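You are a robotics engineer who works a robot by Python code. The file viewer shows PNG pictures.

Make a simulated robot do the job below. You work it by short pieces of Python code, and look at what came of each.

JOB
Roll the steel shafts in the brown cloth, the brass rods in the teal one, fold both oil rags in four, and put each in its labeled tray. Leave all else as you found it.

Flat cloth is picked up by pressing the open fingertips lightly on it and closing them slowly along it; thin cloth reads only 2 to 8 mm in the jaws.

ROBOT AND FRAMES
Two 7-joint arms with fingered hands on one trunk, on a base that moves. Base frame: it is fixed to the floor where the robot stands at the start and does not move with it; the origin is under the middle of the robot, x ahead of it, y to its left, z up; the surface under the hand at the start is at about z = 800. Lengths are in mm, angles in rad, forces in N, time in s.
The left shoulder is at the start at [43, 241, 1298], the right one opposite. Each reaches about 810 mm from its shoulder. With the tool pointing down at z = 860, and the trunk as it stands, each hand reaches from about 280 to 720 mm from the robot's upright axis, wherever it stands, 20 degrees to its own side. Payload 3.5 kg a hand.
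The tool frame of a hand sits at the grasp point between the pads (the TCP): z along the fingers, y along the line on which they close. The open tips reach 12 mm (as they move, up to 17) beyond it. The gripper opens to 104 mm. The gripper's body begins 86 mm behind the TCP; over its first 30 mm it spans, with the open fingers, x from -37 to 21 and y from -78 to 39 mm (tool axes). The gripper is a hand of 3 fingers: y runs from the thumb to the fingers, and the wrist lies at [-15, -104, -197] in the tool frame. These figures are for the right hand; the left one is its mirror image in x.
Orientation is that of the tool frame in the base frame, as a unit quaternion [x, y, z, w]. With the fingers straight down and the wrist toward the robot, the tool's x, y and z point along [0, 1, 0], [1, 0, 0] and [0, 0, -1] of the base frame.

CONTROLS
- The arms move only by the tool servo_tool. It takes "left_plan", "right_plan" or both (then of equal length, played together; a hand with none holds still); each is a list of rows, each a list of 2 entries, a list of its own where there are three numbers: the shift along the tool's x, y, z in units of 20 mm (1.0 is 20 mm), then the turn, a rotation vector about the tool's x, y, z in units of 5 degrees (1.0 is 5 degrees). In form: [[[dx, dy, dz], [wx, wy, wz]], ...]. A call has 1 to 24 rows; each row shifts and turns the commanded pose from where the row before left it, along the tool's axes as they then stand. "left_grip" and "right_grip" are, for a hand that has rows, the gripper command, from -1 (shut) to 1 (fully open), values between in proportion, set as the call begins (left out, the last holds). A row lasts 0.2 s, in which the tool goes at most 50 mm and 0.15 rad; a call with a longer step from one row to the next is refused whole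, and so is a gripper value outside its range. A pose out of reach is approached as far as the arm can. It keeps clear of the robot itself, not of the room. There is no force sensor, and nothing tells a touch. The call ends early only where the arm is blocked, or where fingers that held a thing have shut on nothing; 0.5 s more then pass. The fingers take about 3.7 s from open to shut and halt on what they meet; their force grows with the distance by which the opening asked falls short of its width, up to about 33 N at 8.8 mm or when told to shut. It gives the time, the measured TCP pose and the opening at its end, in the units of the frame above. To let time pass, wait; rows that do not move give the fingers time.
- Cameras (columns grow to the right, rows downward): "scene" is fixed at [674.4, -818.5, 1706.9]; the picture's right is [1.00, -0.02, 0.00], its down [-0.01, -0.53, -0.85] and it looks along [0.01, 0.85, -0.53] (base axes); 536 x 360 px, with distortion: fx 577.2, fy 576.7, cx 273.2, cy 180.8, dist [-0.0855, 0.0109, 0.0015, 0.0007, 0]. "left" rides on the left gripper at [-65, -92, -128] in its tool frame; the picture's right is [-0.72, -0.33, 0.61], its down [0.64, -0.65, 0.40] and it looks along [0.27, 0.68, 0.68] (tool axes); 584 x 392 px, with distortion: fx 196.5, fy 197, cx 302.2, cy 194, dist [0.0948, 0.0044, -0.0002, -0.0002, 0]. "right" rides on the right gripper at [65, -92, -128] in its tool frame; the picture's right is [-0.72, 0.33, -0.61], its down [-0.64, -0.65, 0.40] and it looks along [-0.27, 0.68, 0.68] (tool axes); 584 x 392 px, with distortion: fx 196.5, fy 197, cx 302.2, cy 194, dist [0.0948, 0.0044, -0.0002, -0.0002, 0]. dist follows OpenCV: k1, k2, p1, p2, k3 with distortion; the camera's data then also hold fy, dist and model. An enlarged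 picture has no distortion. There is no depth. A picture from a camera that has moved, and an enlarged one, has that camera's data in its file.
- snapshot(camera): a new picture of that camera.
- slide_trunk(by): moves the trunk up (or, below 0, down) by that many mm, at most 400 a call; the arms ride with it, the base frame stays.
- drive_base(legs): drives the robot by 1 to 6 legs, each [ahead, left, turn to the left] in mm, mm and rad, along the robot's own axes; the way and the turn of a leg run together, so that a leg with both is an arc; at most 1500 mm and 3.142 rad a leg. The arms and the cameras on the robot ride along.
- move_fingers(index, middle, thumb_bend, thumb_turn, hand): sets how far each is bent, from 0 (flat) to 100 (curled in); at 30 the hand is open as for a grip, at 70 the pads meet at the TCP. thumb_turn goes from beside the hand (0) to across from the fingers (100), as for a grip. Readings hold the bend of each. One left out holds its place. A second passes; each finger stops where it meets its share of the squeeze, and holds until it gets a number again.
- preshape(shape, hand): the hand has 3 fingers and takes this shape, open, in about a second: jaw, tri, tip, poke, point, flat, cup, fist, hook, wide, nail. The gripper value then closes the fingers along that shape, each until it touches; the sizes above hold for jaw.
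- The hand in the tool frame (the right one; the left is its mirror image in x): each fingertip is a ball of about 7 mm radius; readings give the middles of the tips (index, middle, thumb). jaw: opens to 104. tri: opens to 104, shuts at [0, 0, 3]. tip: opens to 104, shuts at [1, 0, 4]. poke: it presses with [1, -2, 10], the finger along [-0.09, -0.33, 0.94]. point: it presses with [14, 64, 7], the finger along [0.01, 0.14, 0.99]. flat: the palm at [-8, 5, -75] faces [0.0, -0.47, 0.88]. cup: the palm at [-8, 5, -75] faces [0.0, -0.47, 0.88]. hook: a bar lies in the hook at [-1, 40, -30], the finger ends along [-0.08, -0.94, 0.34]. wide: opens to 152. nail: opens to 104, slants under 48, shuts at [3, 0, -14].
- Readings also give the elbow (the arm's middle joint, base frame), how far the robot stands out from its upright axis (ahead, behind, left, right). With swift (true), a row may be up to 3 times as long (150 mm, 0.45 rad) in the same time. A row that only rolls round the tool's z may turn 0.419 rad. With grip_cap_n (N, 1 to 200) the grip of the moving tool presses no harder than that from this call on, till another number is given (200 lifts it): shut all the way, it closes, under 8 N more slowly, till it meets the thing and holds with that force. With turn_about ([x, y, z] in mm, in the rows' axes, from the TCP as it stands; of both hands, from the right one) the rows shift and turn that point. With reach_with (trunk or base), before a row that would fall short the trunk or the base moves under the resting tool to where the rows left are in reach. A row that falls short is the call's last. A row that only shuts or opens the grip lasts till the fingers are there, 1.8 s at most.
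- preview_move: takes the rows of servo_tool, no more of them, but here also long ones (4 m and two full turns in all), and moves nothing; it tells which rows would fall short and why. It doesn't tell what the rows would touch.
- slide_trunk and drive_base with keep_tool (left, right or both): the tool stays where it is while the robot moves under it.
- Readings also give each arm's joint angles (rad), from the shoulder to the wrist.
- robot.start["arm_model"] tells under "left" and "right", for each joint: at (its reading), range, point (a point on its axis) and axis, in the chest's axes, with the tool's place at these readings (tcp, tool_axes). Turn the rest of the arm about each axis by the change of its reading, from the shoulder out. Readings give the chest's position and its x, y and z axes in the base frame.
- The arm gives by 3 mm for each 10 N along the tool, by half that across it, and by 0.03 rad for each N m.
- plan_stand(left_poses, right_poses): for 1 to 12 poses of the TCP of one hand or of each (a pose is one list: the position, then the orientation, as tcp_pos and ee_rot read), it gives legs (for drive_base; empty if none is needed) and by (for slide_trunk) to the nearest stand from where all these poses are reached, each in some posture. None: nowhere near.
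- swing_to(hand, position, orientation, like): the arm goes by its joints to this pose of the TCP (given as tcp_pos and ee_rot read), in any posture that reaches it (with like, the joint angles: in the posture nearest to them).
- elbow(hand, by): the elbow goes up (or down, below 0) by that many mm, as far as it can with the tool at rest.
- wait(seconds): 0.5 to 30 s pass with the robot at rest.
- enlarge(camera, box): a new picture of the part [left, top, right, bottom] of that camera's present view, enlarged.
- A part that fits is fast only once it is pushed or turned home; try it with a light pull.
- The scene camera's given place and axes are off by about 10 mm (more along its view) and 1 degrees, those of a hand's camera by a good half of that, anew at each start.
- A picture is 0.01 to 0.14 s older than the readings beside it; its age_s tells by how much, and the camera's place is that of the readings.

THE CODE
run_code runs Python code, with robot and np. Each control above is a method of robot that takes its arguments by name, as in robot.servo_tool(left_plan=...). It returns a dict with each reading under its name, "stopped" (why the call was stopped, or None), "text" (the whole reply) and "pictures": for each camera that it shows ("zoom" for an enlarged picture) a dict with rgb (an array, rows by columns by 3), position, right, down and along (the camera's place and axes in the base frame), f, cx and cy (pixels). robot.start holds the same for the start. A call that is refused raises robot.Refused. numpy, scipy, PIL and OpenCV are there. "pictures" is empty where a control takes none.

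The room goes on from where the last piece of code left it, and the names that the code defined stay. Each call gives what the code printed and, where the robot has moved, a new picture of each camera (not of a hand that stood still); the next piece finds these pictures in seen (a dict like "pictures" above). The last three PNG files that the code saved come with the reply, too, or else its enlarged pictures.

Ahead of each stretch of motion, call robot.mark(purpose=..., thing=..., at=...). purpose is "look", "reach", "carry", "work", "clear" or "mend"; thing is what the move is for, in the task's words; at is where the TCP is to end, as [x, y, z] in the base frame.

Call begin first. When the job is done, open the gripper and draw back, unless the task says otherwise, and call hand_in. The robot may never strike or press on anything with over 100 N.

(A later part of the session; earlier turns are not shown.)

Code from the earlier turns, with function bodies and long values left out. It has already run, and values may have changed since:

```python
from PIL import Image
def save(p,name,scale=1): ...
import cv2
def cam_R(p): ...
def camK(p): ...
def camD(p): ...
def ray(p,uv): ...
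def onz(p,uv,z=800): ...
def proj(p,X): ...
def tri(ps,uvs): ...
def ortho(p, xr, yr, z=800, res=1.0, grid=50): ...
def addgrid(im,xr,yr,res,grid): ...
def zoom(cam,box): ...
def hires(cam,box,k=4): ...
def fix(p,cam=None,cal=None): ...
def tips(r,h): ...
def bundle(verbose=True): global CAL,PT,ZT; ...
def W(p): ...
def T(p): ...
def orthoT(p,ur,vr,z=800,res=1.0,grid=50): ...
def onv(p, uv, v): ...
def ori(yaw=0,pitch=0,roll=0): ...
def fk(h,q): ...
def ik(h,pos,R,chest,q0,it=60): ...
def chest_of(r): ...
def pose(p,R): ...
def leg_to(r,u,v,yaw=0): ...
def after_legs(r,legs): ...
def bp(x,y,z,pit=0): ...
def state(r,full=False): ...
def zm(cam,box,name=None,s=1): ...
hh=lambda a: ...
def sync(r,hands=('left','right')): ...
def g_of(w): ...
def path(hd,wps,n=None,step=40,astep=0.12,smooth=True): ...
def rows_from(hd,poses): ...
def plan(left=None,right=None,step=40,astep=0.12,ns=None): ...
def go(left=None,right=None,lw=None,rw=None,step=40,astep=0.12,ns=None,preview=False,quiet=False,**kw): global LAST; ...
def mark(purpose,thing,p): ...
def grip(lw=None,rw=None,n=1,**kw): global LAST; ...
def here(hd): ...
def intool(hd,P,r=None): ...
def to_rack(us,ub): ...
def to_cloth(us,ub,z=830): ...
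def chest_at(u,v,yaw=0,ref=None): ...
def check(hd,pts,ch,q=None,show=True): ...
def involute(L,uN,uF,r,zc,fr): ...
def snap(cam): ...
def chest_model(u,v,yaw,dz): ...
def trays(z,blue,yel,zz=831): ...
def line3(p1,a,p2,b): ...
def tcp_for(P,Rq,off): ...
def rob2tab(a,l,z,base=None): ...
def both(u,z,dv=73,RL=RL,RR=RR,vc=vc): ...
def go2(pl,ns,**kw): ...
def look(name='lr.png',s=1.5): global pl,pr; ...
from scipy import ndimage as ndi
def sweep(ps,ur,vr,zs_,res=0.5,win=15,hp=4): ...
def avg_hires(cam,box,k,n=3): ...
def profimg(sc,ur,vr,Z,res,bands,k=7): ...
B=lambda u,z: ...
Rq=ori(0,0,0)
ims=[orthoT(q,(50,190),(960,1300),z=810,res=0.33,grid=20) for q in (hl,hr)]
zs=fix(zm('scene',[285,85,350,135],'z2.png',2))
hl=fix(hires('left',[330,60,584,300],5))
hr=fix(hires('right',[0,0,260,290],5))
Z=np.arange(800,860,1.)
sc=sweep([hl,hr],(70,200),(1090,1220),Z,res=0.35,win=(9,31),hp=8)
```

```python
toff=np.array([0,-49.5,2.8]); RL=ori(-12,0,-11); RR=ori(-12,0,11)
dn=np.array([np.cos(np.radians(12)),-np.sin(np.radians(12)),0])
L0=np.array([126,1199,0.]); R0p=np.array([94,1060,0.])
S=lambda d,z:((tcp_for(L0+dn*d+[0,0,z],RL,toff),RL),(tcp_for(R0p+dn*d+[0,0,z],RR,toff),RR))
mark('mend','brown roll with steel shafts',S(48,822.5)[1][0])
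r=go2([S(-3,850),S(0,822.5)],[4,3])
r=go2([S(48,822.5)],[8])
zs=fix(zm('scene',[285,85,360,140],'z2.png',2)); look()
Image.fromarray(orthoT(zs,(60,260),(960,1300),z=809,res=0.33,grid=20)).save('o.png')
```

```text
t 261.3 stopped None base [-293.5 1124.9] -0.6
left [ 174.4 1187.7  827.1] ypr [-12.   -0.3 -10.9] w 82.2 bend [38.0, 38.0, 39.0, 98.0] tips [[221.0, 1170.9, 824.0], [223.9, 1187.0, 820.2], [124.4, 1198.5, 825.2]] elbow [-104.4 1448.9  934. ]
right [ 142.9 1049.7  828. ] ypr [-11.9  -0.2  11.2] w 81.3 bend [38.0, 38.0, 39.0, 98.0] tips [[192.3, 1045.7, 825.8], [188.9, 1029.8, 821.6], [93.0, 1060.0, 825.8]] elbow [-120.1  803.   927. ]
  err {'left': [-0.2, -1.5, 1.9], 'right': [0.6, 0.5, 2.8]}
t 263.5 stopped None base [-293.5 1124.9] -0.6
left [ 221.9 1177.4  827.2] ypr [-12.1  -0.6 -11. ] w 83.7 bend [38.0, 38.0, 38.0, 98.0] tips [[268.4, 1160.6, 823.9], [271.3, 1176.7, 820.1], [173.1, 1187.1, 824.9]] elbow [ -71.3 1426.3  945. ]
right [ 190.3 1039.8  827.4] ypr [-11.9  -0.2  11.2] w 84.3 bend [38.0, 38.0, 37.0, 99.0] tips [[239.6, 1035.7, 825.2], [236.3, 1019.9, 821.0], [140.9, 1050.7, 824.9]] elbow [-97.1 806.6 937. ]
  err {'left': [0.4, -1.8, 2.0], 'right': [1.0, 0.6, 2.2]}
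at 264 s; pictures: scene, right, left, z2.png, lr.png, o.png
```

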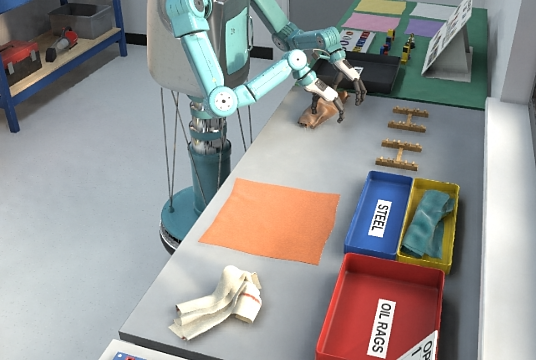

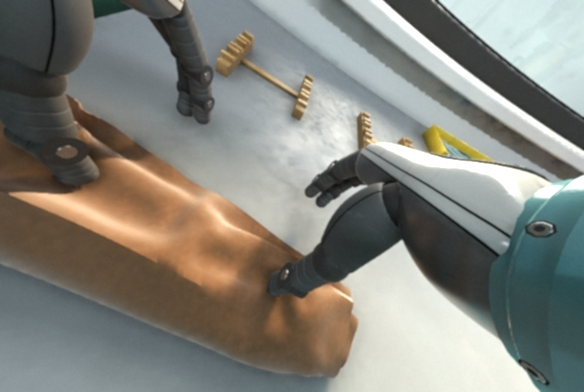

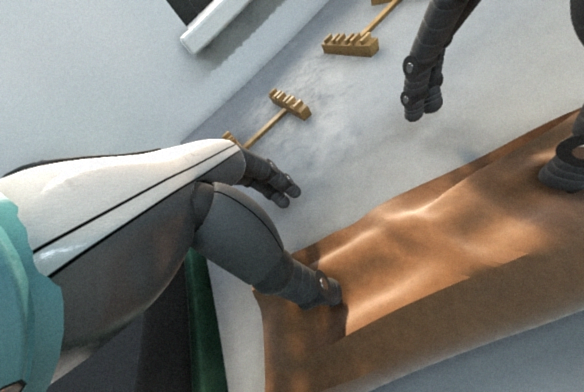

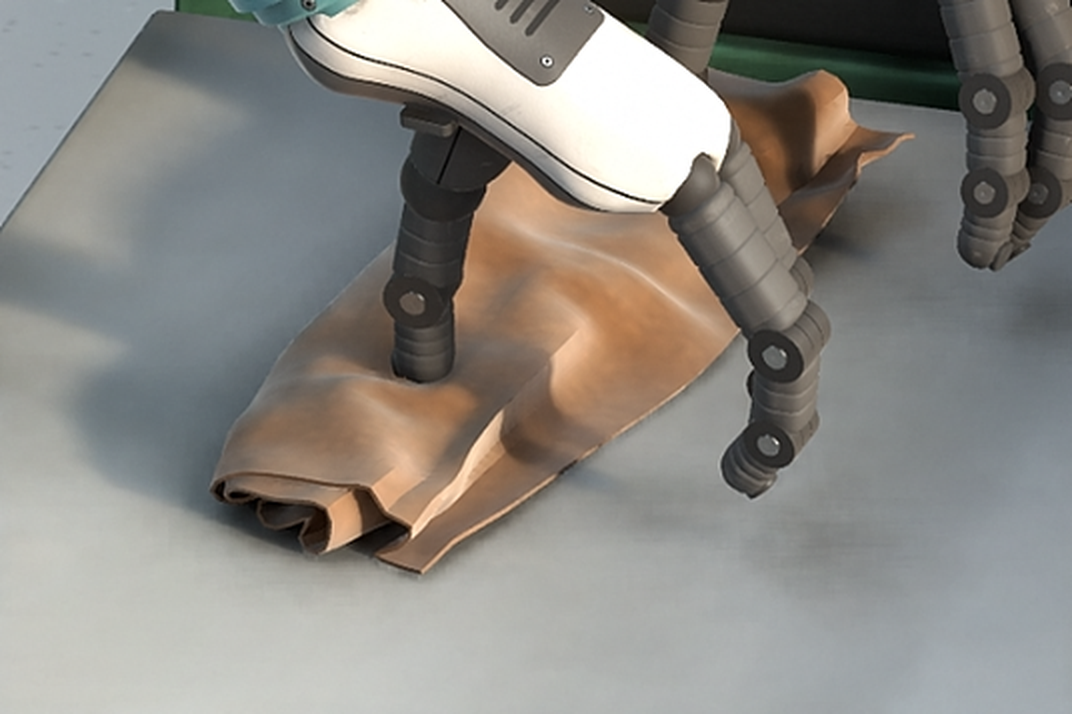

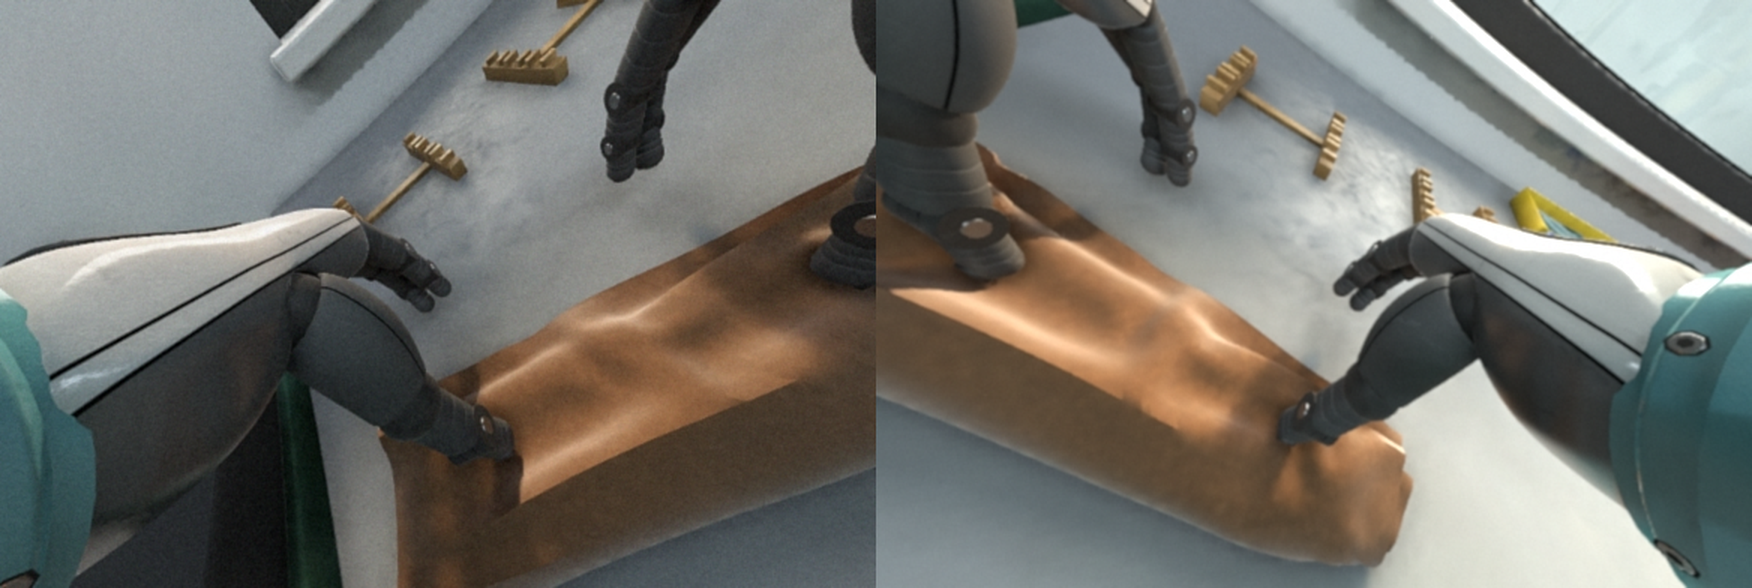

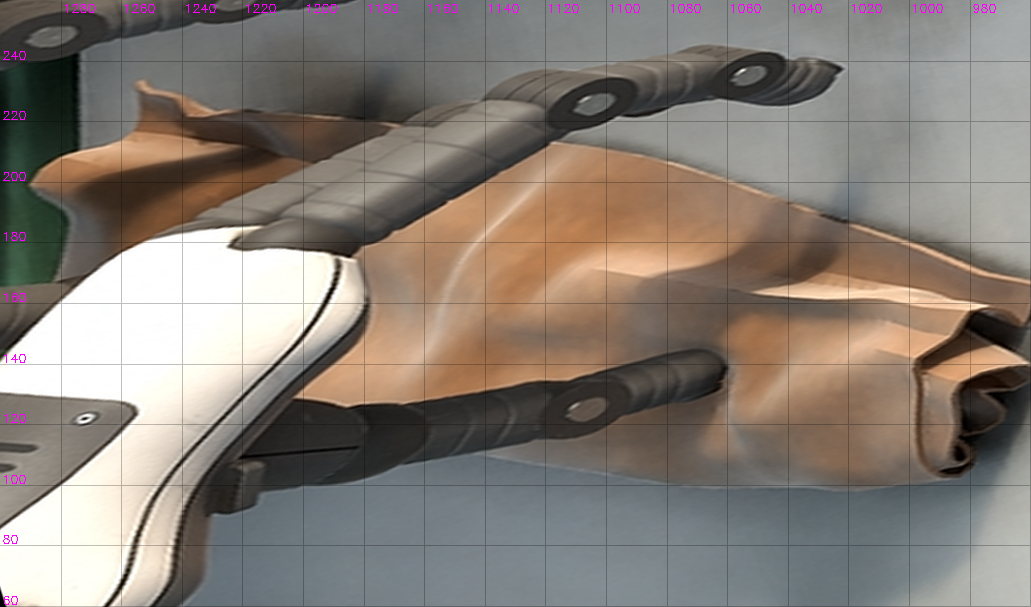

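```python
hl=fix(hires('left',[230,100,584,392],3))
Image.fromarray(orthoT(hl,(80,260),(1080,1300),z=809,res=0.33,grid=20)).save('o.png')
RL2=ori(-12,14,-11); RR2=ori(-12,14,11); toff=np.array([0,-50,2.8])
def TH2(uL,uR,z,RL=RL2,RR=RR2,vL0=1199,vR0=1060):
    return ((tcp_for([uL,vL0-(uL-126)*0.2126,z],RL,toff),RL),(tcp_for([uR,vR0-(uR-94)*0.2126,z],RR,toff),RR))
wps=[S(48,840),TH2(110,86,840),TH2(110,86,812),TH2(177,142,812)]
go2(wps,[1,4,2,8],preview=True)
```

```text
every row is in reach
left fingertips at the last pose, as now bent (base frame): [[999.0, 1027.0, 836.0], [1008.0, 1041.0, 833.0], [920.0, 1082.0, 812.0]]
right fingertips at the last pose, as now bent (base frame): [[928.0, 920.0, 837.0], [920.0, 906.0, 833.0], [842.0, 964.0, 812.0]]
at 265 s; pictures: scene, left, o.png
```

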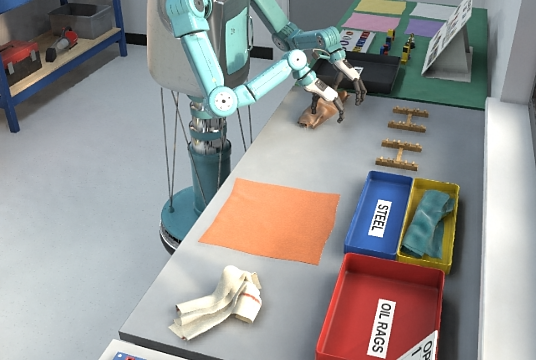

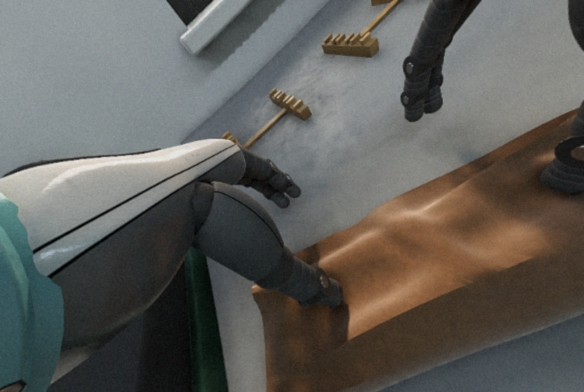

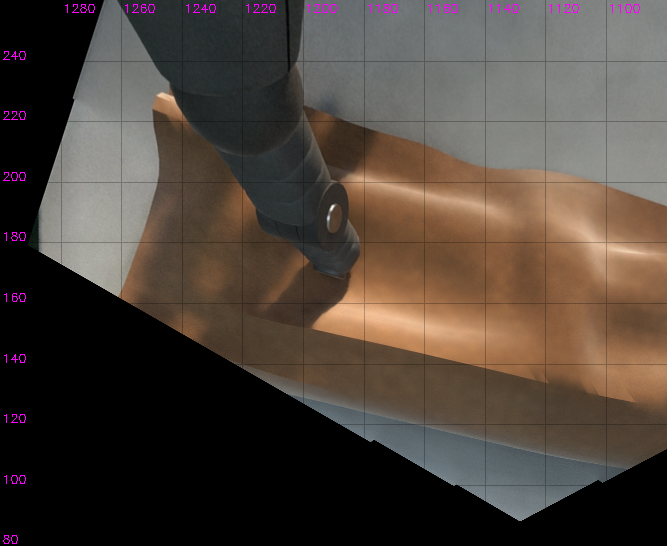

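```python
wps=[S(48,840),TH2(117,87,840),TH2(117,87,812.5),TH2(179,142,812.5)]
mark('mend','brown roll with steel shafts',wps[-1][1][0])
r=go2(wps[:3],[1,4,3],quiet=True)
r=go2(wps[3:],[10])
zs=fix(zm('scene',[290,85,365,140],'z2.png',2)); look()
Image.fromarray(orthoT(zs,(80,300),(950,1290),z=805,res=0.33,grid=20)).save('o.png')
```

```text
t 269.7 stopped None base [-293.5 1124.9] -0.6
left [ 226.2 1176.8  828.6] ypr [-12.2  14.  -11. ] w 82.5 bend [38.0, 38.0, 39.0, 98.0] tips [[272.0, 1160.0, 837.7], [275.9, 1175.9, 833.9], [180.2, 1185.8, 813.8]] elbow [-107.2 1444.7  930. ]
right [ 189.  1039.9  828.1] ypr [-12.1  13.8  11. ] w 83.7 bend [38.0, 38.0, 37.0, 98.0] tips [[237.4, 1035.9, 837.8], [235.0, 1019.8, 833.9], [141.7, 1050.4, 813.4]] elbow [-118.5  791.9  931. ]
  err {'left': [0.3, -1.5, 1.3], 'right': [0.3, 0.6, 0.8]}
at 270 s; pictures: scene, right, left, z2.png, lr.png, o.png
```

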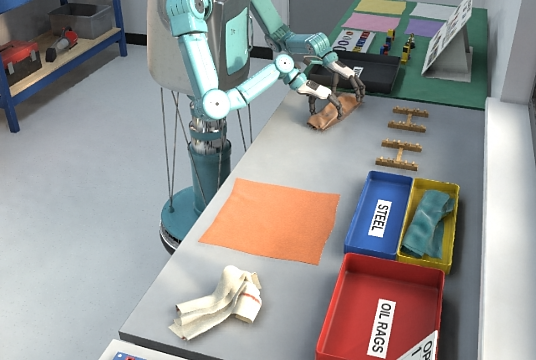

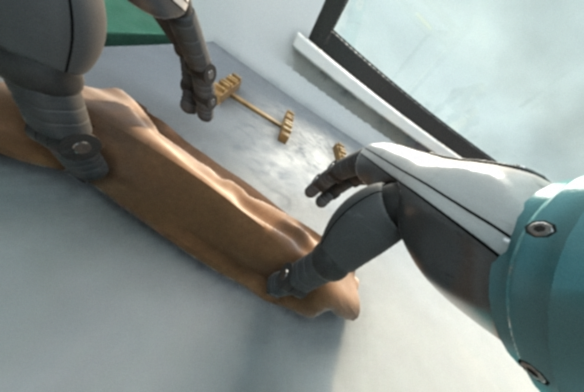

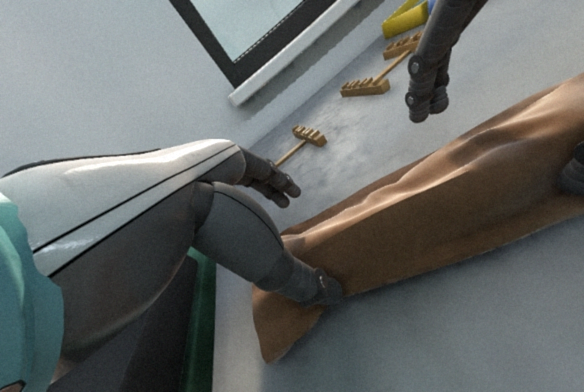

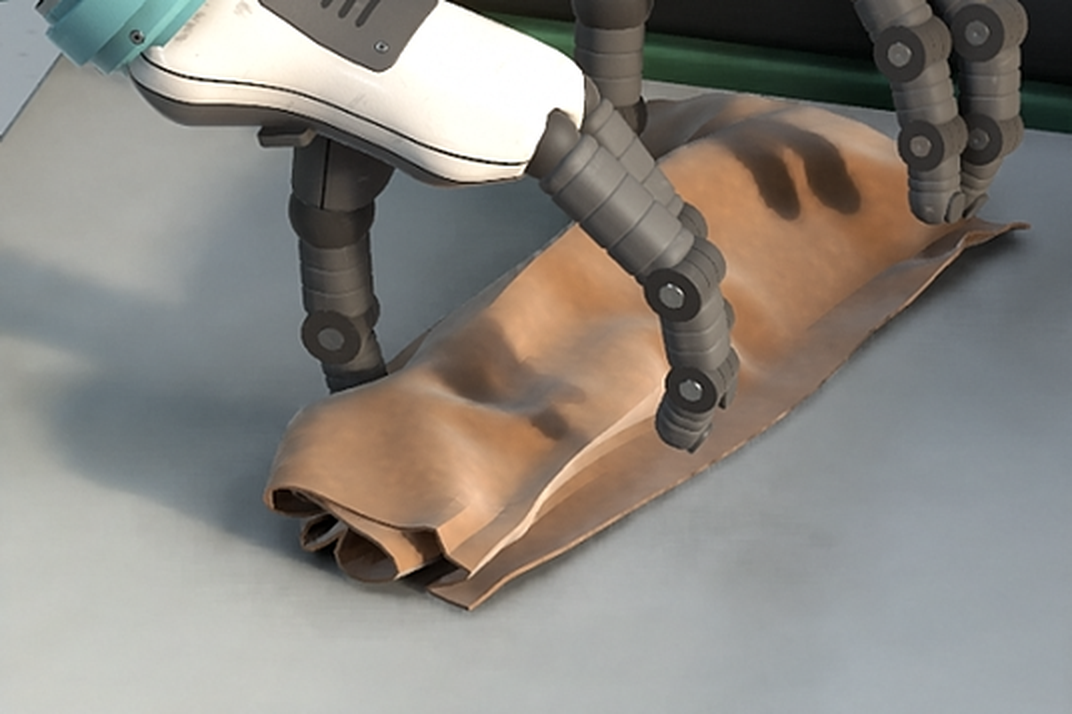

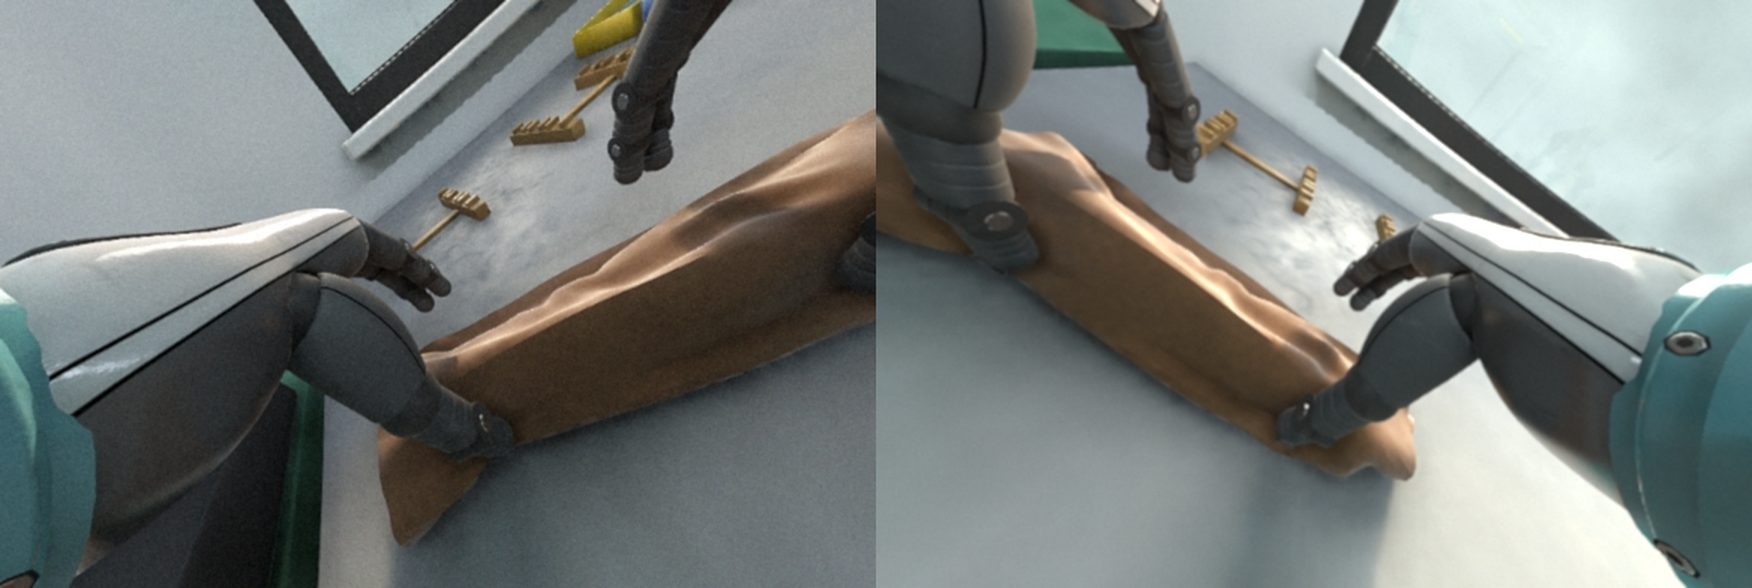

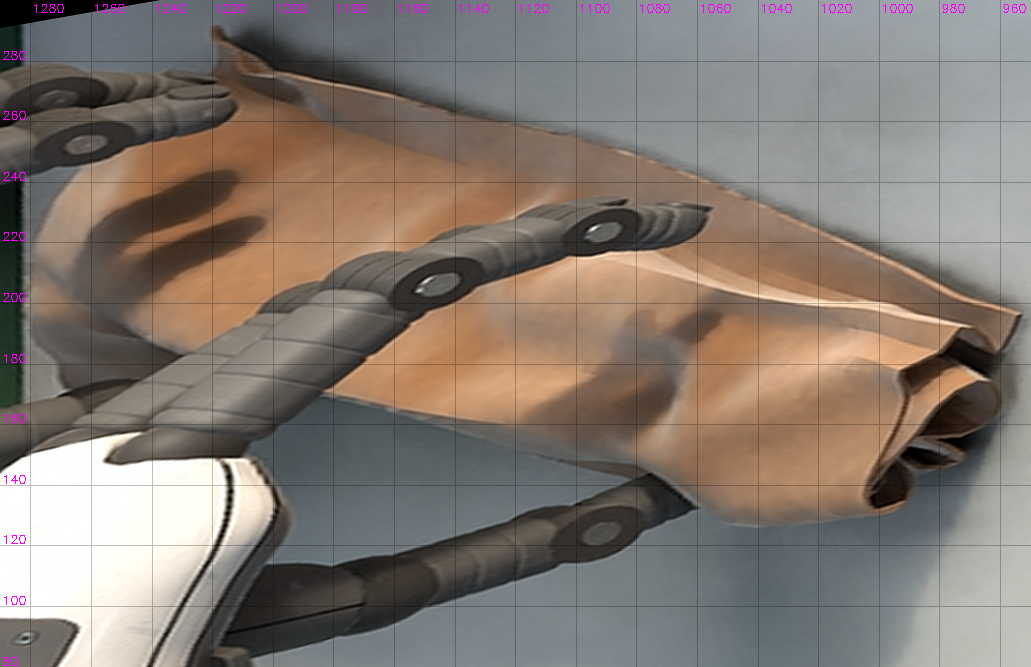

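```python
hl=fix(hires('left',[290,90,584,320],5)); hr=fix(hires('right',[40,70,330,320],5))
Z=np.arange(800,855,1.)
def sweepR(ps,c,yaw,dr,sr,Z,res=0.35,win=(9,31),hp=8):
    dn_=np.array([np.cos(np.radians(yaw)),np.sin(np.radians(yaw))]); ax=np.array([-dn_[1],dn_[0]])
    D,S_=np.meshgrid(np.arange(dr[1],dr[0],-res),np.arange(sr[1],sr[0],-res),indexing='ij')
    XY=np.array(c)+D[...,None]*dn_+S_[...,None]*ax; sc=[]
    Ls=[np.log(np.asarray(q['rgb']).astype('float32').sum(2)+20) for q in ps]
    for z in Z:
        P=W(np.concatenate([XY,np.full(D.shape+(1,),z)],-1).reshape(-1,3)); g=[]
        for q,Lq in zip(ps,Ls):
            uv=proj(q,P).reshape(D.shape+(2,)).astype('float32'); a=cv2.remap(Lq,uv[...,0],uv[...,1],cv2.INTER_LINEAR).astype(float)
            g.append(ndi.gaussian_filter(a,0.8)-ndi.gaussian_filter(a,hp))
        a,b=g; f=lambda x: ndi.uniform_filter(x,win)
        sc.append(f(a*b)/np.sqrt(np.maximum(f(a*a)*f(b*b),0)+1e-12))
    return np.array(sc)
sc=sweepR([hl,hr],(160,1118),-15,(-15,115),(-60,60),Z)
Image.fromarray(profimg(sc,(-15,115),(-60,60),Z,0.35,[(25,50),(-12,12),(-50,-25)],k=6)).save('p.png')
za=fix(zm('scene',[303,112,335,135],'z1.png',2))
```

```text
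at 270 s; pictures: p.png, z1.png
```

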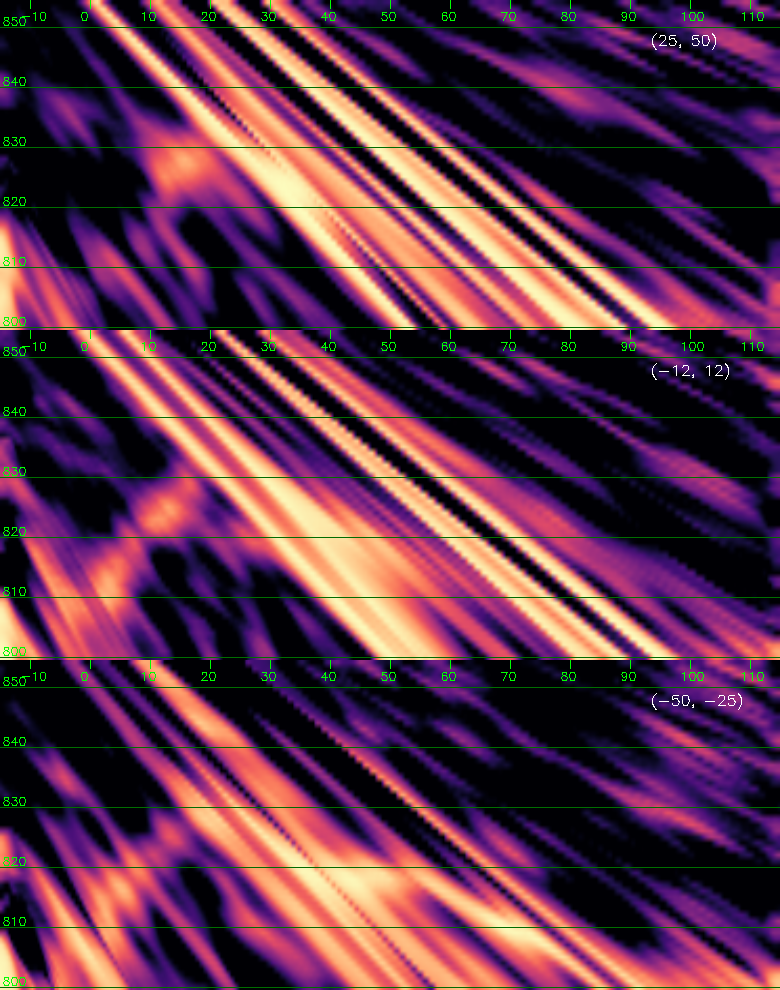

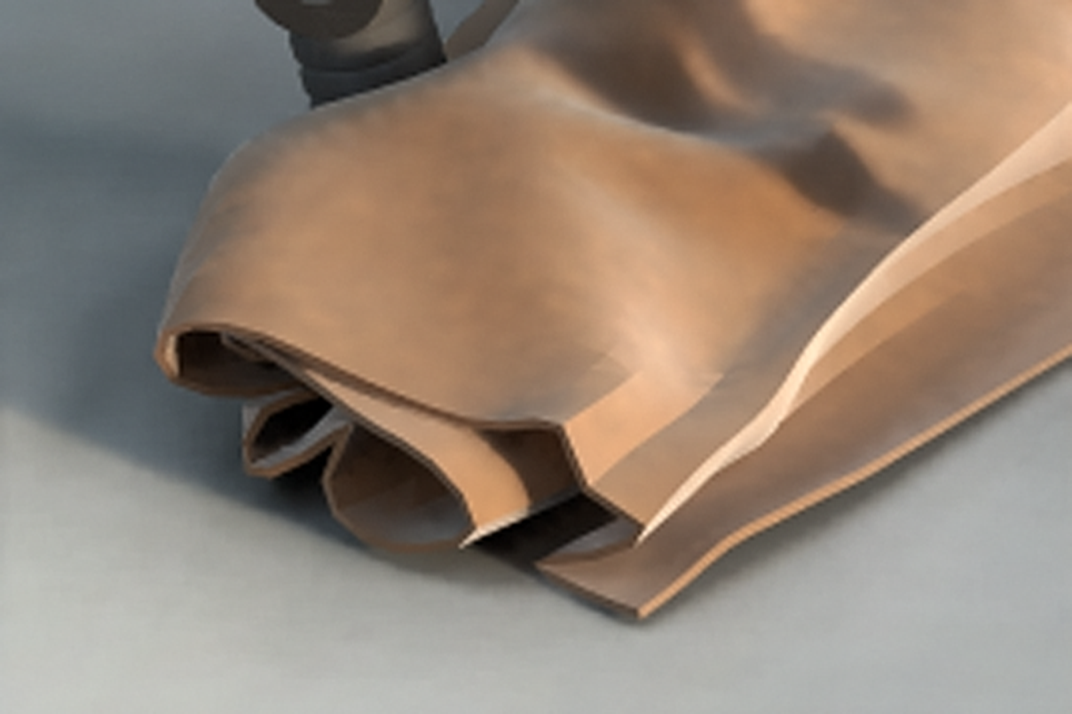

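```python
YW=-15; dn=np.array([np.cos(np.radians(YW)),np.sin(np.radians(YW)),0]); axv=np.array([-dn[1],dn[0],0])
C0=np.array([160,1118,0.]); toff=np.array([0,-50,2.8])
def TS(d,z,pitch=4,s=69,roll=11,dl=0,dr=0,s0=0):
    RL=ori(YW,pitch,-roll); RR=ori(YW,pitch,roll)
    return ((tcp_for(C0+dn*(d+dl)+axv*(s0+s)+[0,0,z],RL,toff),RL),(tcp_for(C0+dn*(d+dr)+axv*(s0-s)+[0,0,z],RR,toff),RR))
for P in ([232,1045],[272,1178],[180.2,1185.8],[141.7,1050.4],[197,957],[290,1220]): q=np.array(P+[0])-C0; print(P,round(q@dn,1),round(q@axv,1))
mark('mend','brown roll with steel shafts',TS(100,806,6,s0=8)[1][0])
r=go2([TS(-4,816,14,s0=1),TS(-3,845,12,s0=2),TS(70,842,6,s0=8),TS(79,825,6,s0=8,dl=2,dr=-2),TS(79,806,6,s0=8,dl=2,dr=-2)],[1,2,4,1,3])
zs=fix(zm('scene',[290,85,375,145],'z1.png',2))
r=go2([TS(97,806,6,s0=8,dl=2,dr=-2)],[4])
zs=fix(zm('scene',[290,85,375,145],'z2.png',2)); look()
```

```text
[232, 1045] 88.4 -51.9
[272, 1178] 92.7 86.9
[180.2, 1185.8] 2.0 70.7
[141.7, 1050.4] -0.2 -70.0
[197, 957] 77.4 -145.9
[290, 1220] 99.2 132.2
t 272.9 stopped None base [-293.5 1124.9] -0.6
left [ 307.3 1157.3  817. ] ypr [-15.2   6.2 -11.1] w 84.9 bend [38.0, 38.0, 37.0, 98.0] tips [[352.9, 1137.9, 819.5], [357.1, 1153.7, 815.6], [259.0, 1170.0, 809.0]] elbow [ -28.7 1397.6  970. ]
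right [ 267.2 1026.1  816.8] ypr [-14.8   6.1  10.8] w 83.4 bend [38.0, 38.0, 37.0, 98.0] tips [[316.2, 1019.5, 819.9], [312.4, 1003.7, 815.9], [218.9, 1039.3, 808.8]] elbow [-66.2 818.3 950. ]
  err {'left': [1.2, -1.8, 3.0], 'right': [1.0, 0.2, 2.8]}
t 274.3 stopped None base [-293.5 1124.9] -0.6
left [ 323.9 1152.8  816.8] ypr [-15.2   6.  -11.1] w 84.6 bend [38.0, 38.0, 37.0, 98.0] tips [[369.6, 1133.3, 819.1], [373.8, 1149.1, 815.2], [275.7, 1164.1, 809.2]] elbow [ -16.3 1386.   979. ]
right [ 283.3 1022.   816.1] ypr [-14.8   5.7  10.9] w 82.2 bend [38.0, 38.0, 38.0, 98.0] tips [[332.3, 1015.5, 818.9], [328.5, 999.7, 814.9], [234.4, 1034.9, 808.3]] elbow [-56.7 821.5 955. ]
  err {'left': [0.5, -1.7, 2.8], 'right': [-0.3, 0.9, 2.1]}
at 274 s; pictures: scene, right, left, z1.png, z2.png, lr.png
```

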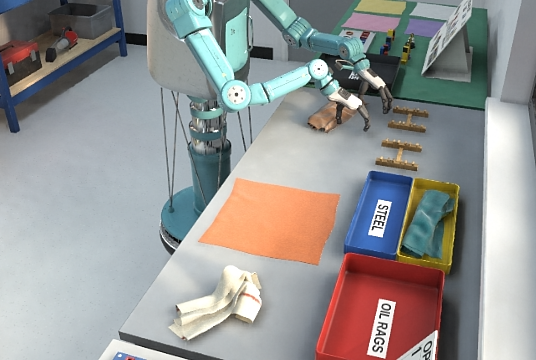

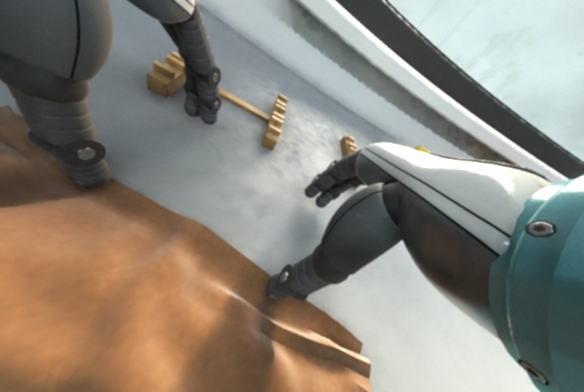

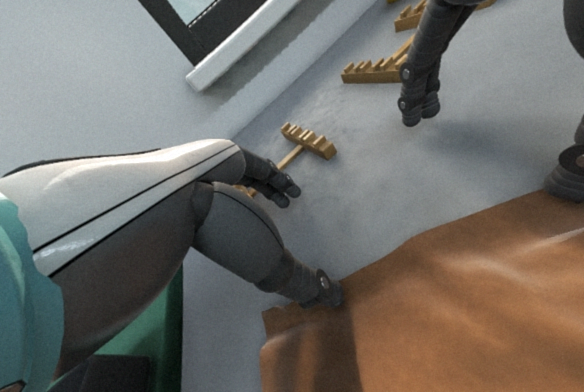

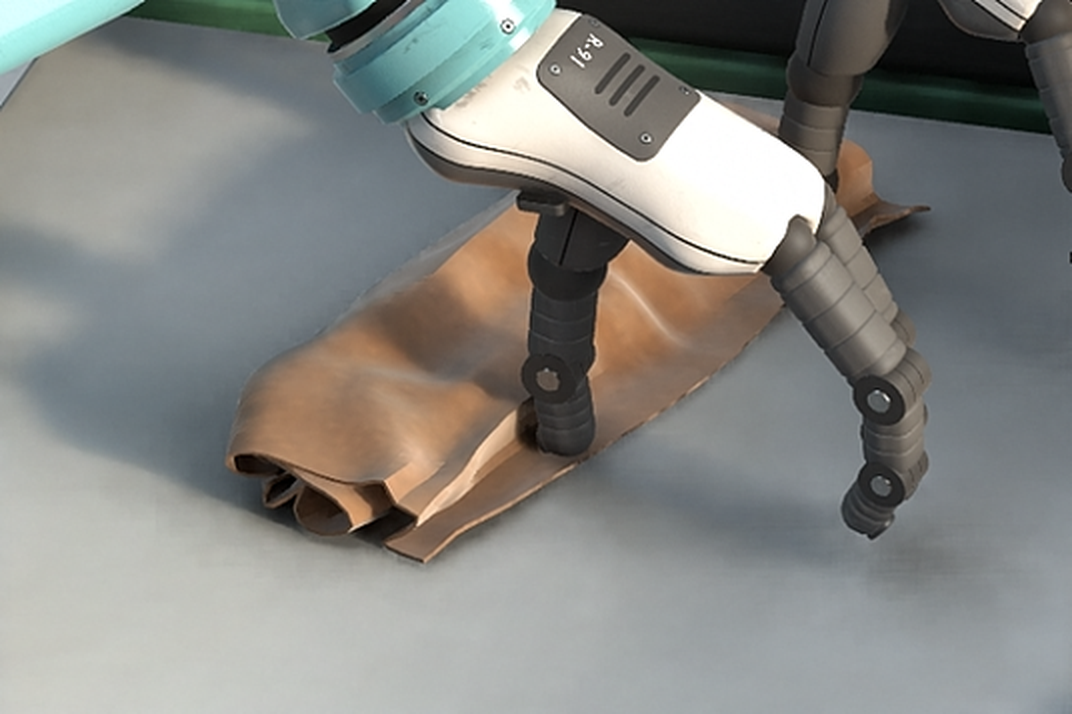

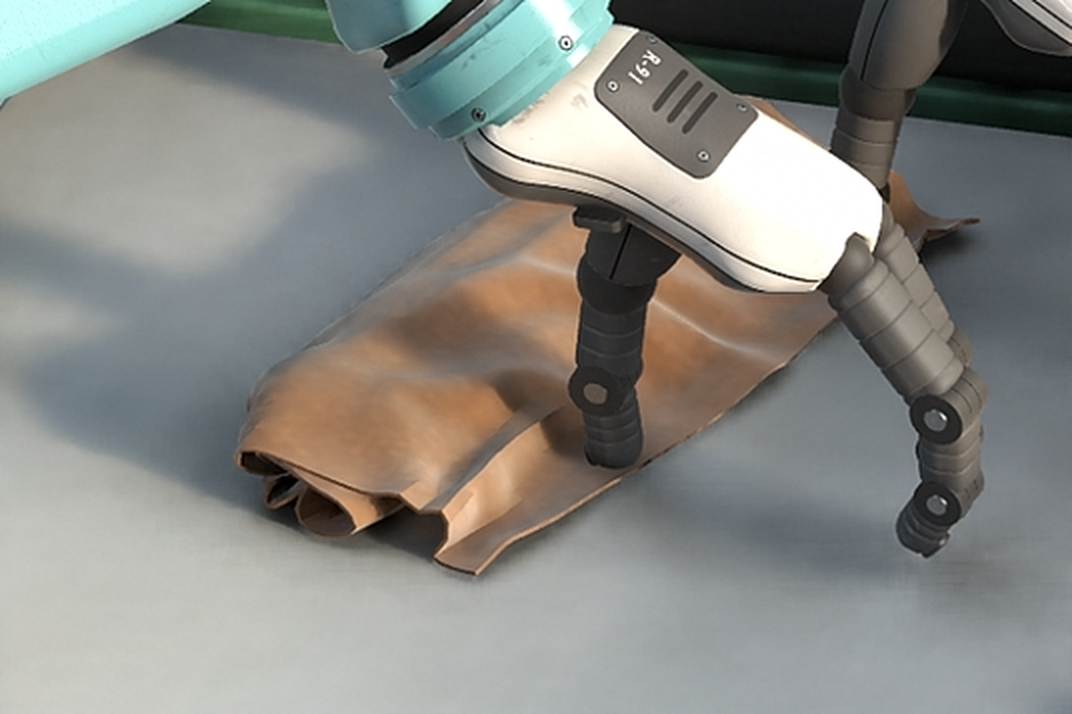

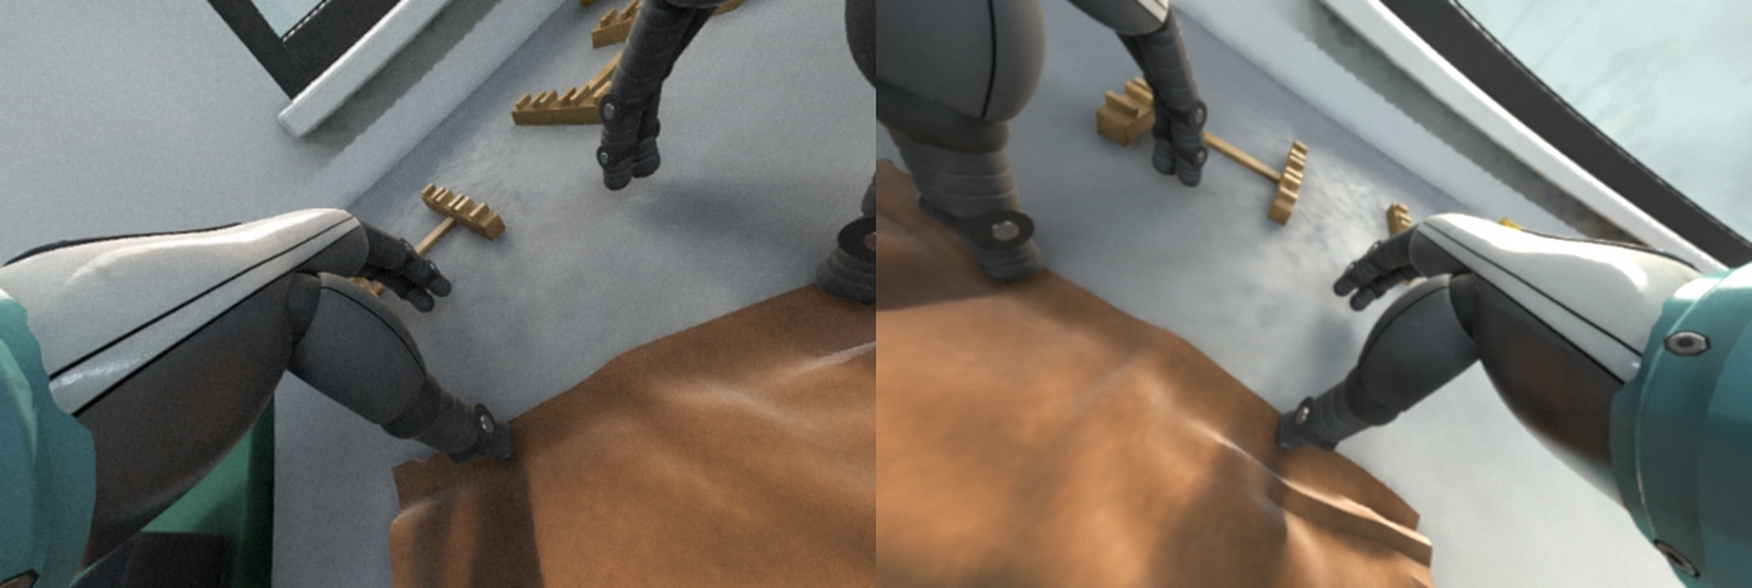

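```python
hl=fix(hires('left',[280,180,584,392],5)); hr=fix(hires('right',[0,150,320,392],5))
Z=np.arange(798,845,1.)
sc=sweepR([hl,hr],(160,1118),-15,(-15,115),(-60,60),Z)
Image.fromarray(profimg(sc,(-15,115),(-60,60),Z,0.35,[(25,50),(-12,12),(-45,-20)],k=6)).save('p.png')
Image.fromarray(orthoT(zs,(100,320),(940,1280),z=806,res=0.33,grid=20)).save('o.png')
```

```text
at 274 s; pictures: p.png, o.png
```

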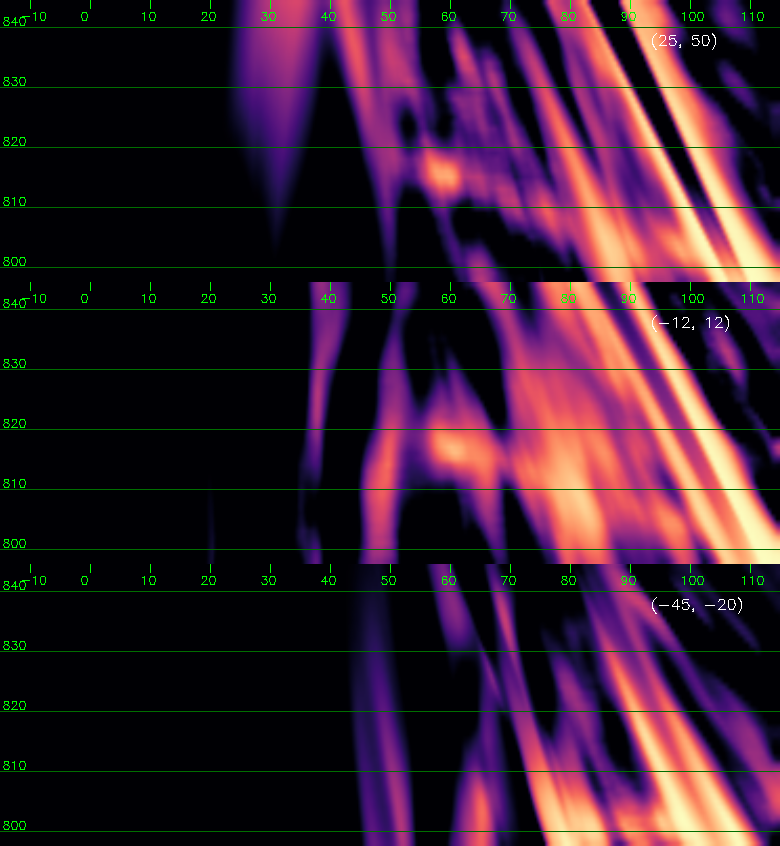

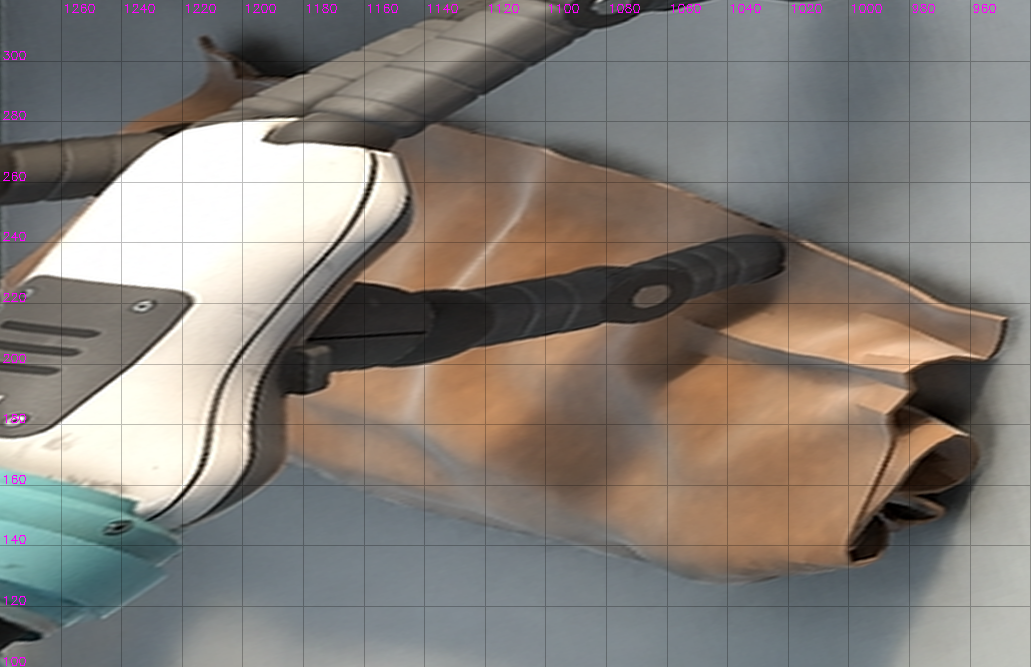

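```python
toff=np.array([0,-42,2.8])
mark('mend','brown roll with steel shafts',TS(114,806.3,6,s0=8)[1][0])
r=go2([TS(114,806.3,6,s0=8,dl=2,dr=-2)],[5],lw=68,rw=68)
zs=fix(zm('scene',[290,85,375,145],'z2.png',2)); look()
Image.fromarray(orthoT(zs,(100,320),(940,1280),z=806,res=0.33,grid=20)).save('o.png')
```

```text
t 275.8 stopped None base [-293.4 1124.9] -0.6
left [ 333.2 1150.   816.7] ypr [-15.2   5.9 -11.2] w 69.0 bend [44.0, 44.0, 43.0, 99.0] tips [[371.6, 1132.5, 818.8], [376.2, 1148.5, 814.4], [294.3, 1160.6, 809.4]] elbow [  -9.9 1379.7  985. ]
right [ 293.7 1018.7  816.5] ypr [-14.8   5.9  11. ] w 72.0 bend [44.0, 44.0, 41.0, 99.0] tips [[335.0, 1014.3, 818.1], [331.3, 998.8, 814.6], [249.7, 1030.9, 809.3]] elbow [-52.  823.1 958. ]
  err {'left': [1.0, -2.1, 3.3], 'right': [1.4, -0.2, 3.1]}
at 276 s; pictures: scene, right, left, z2.png, lr.png, o.png
```

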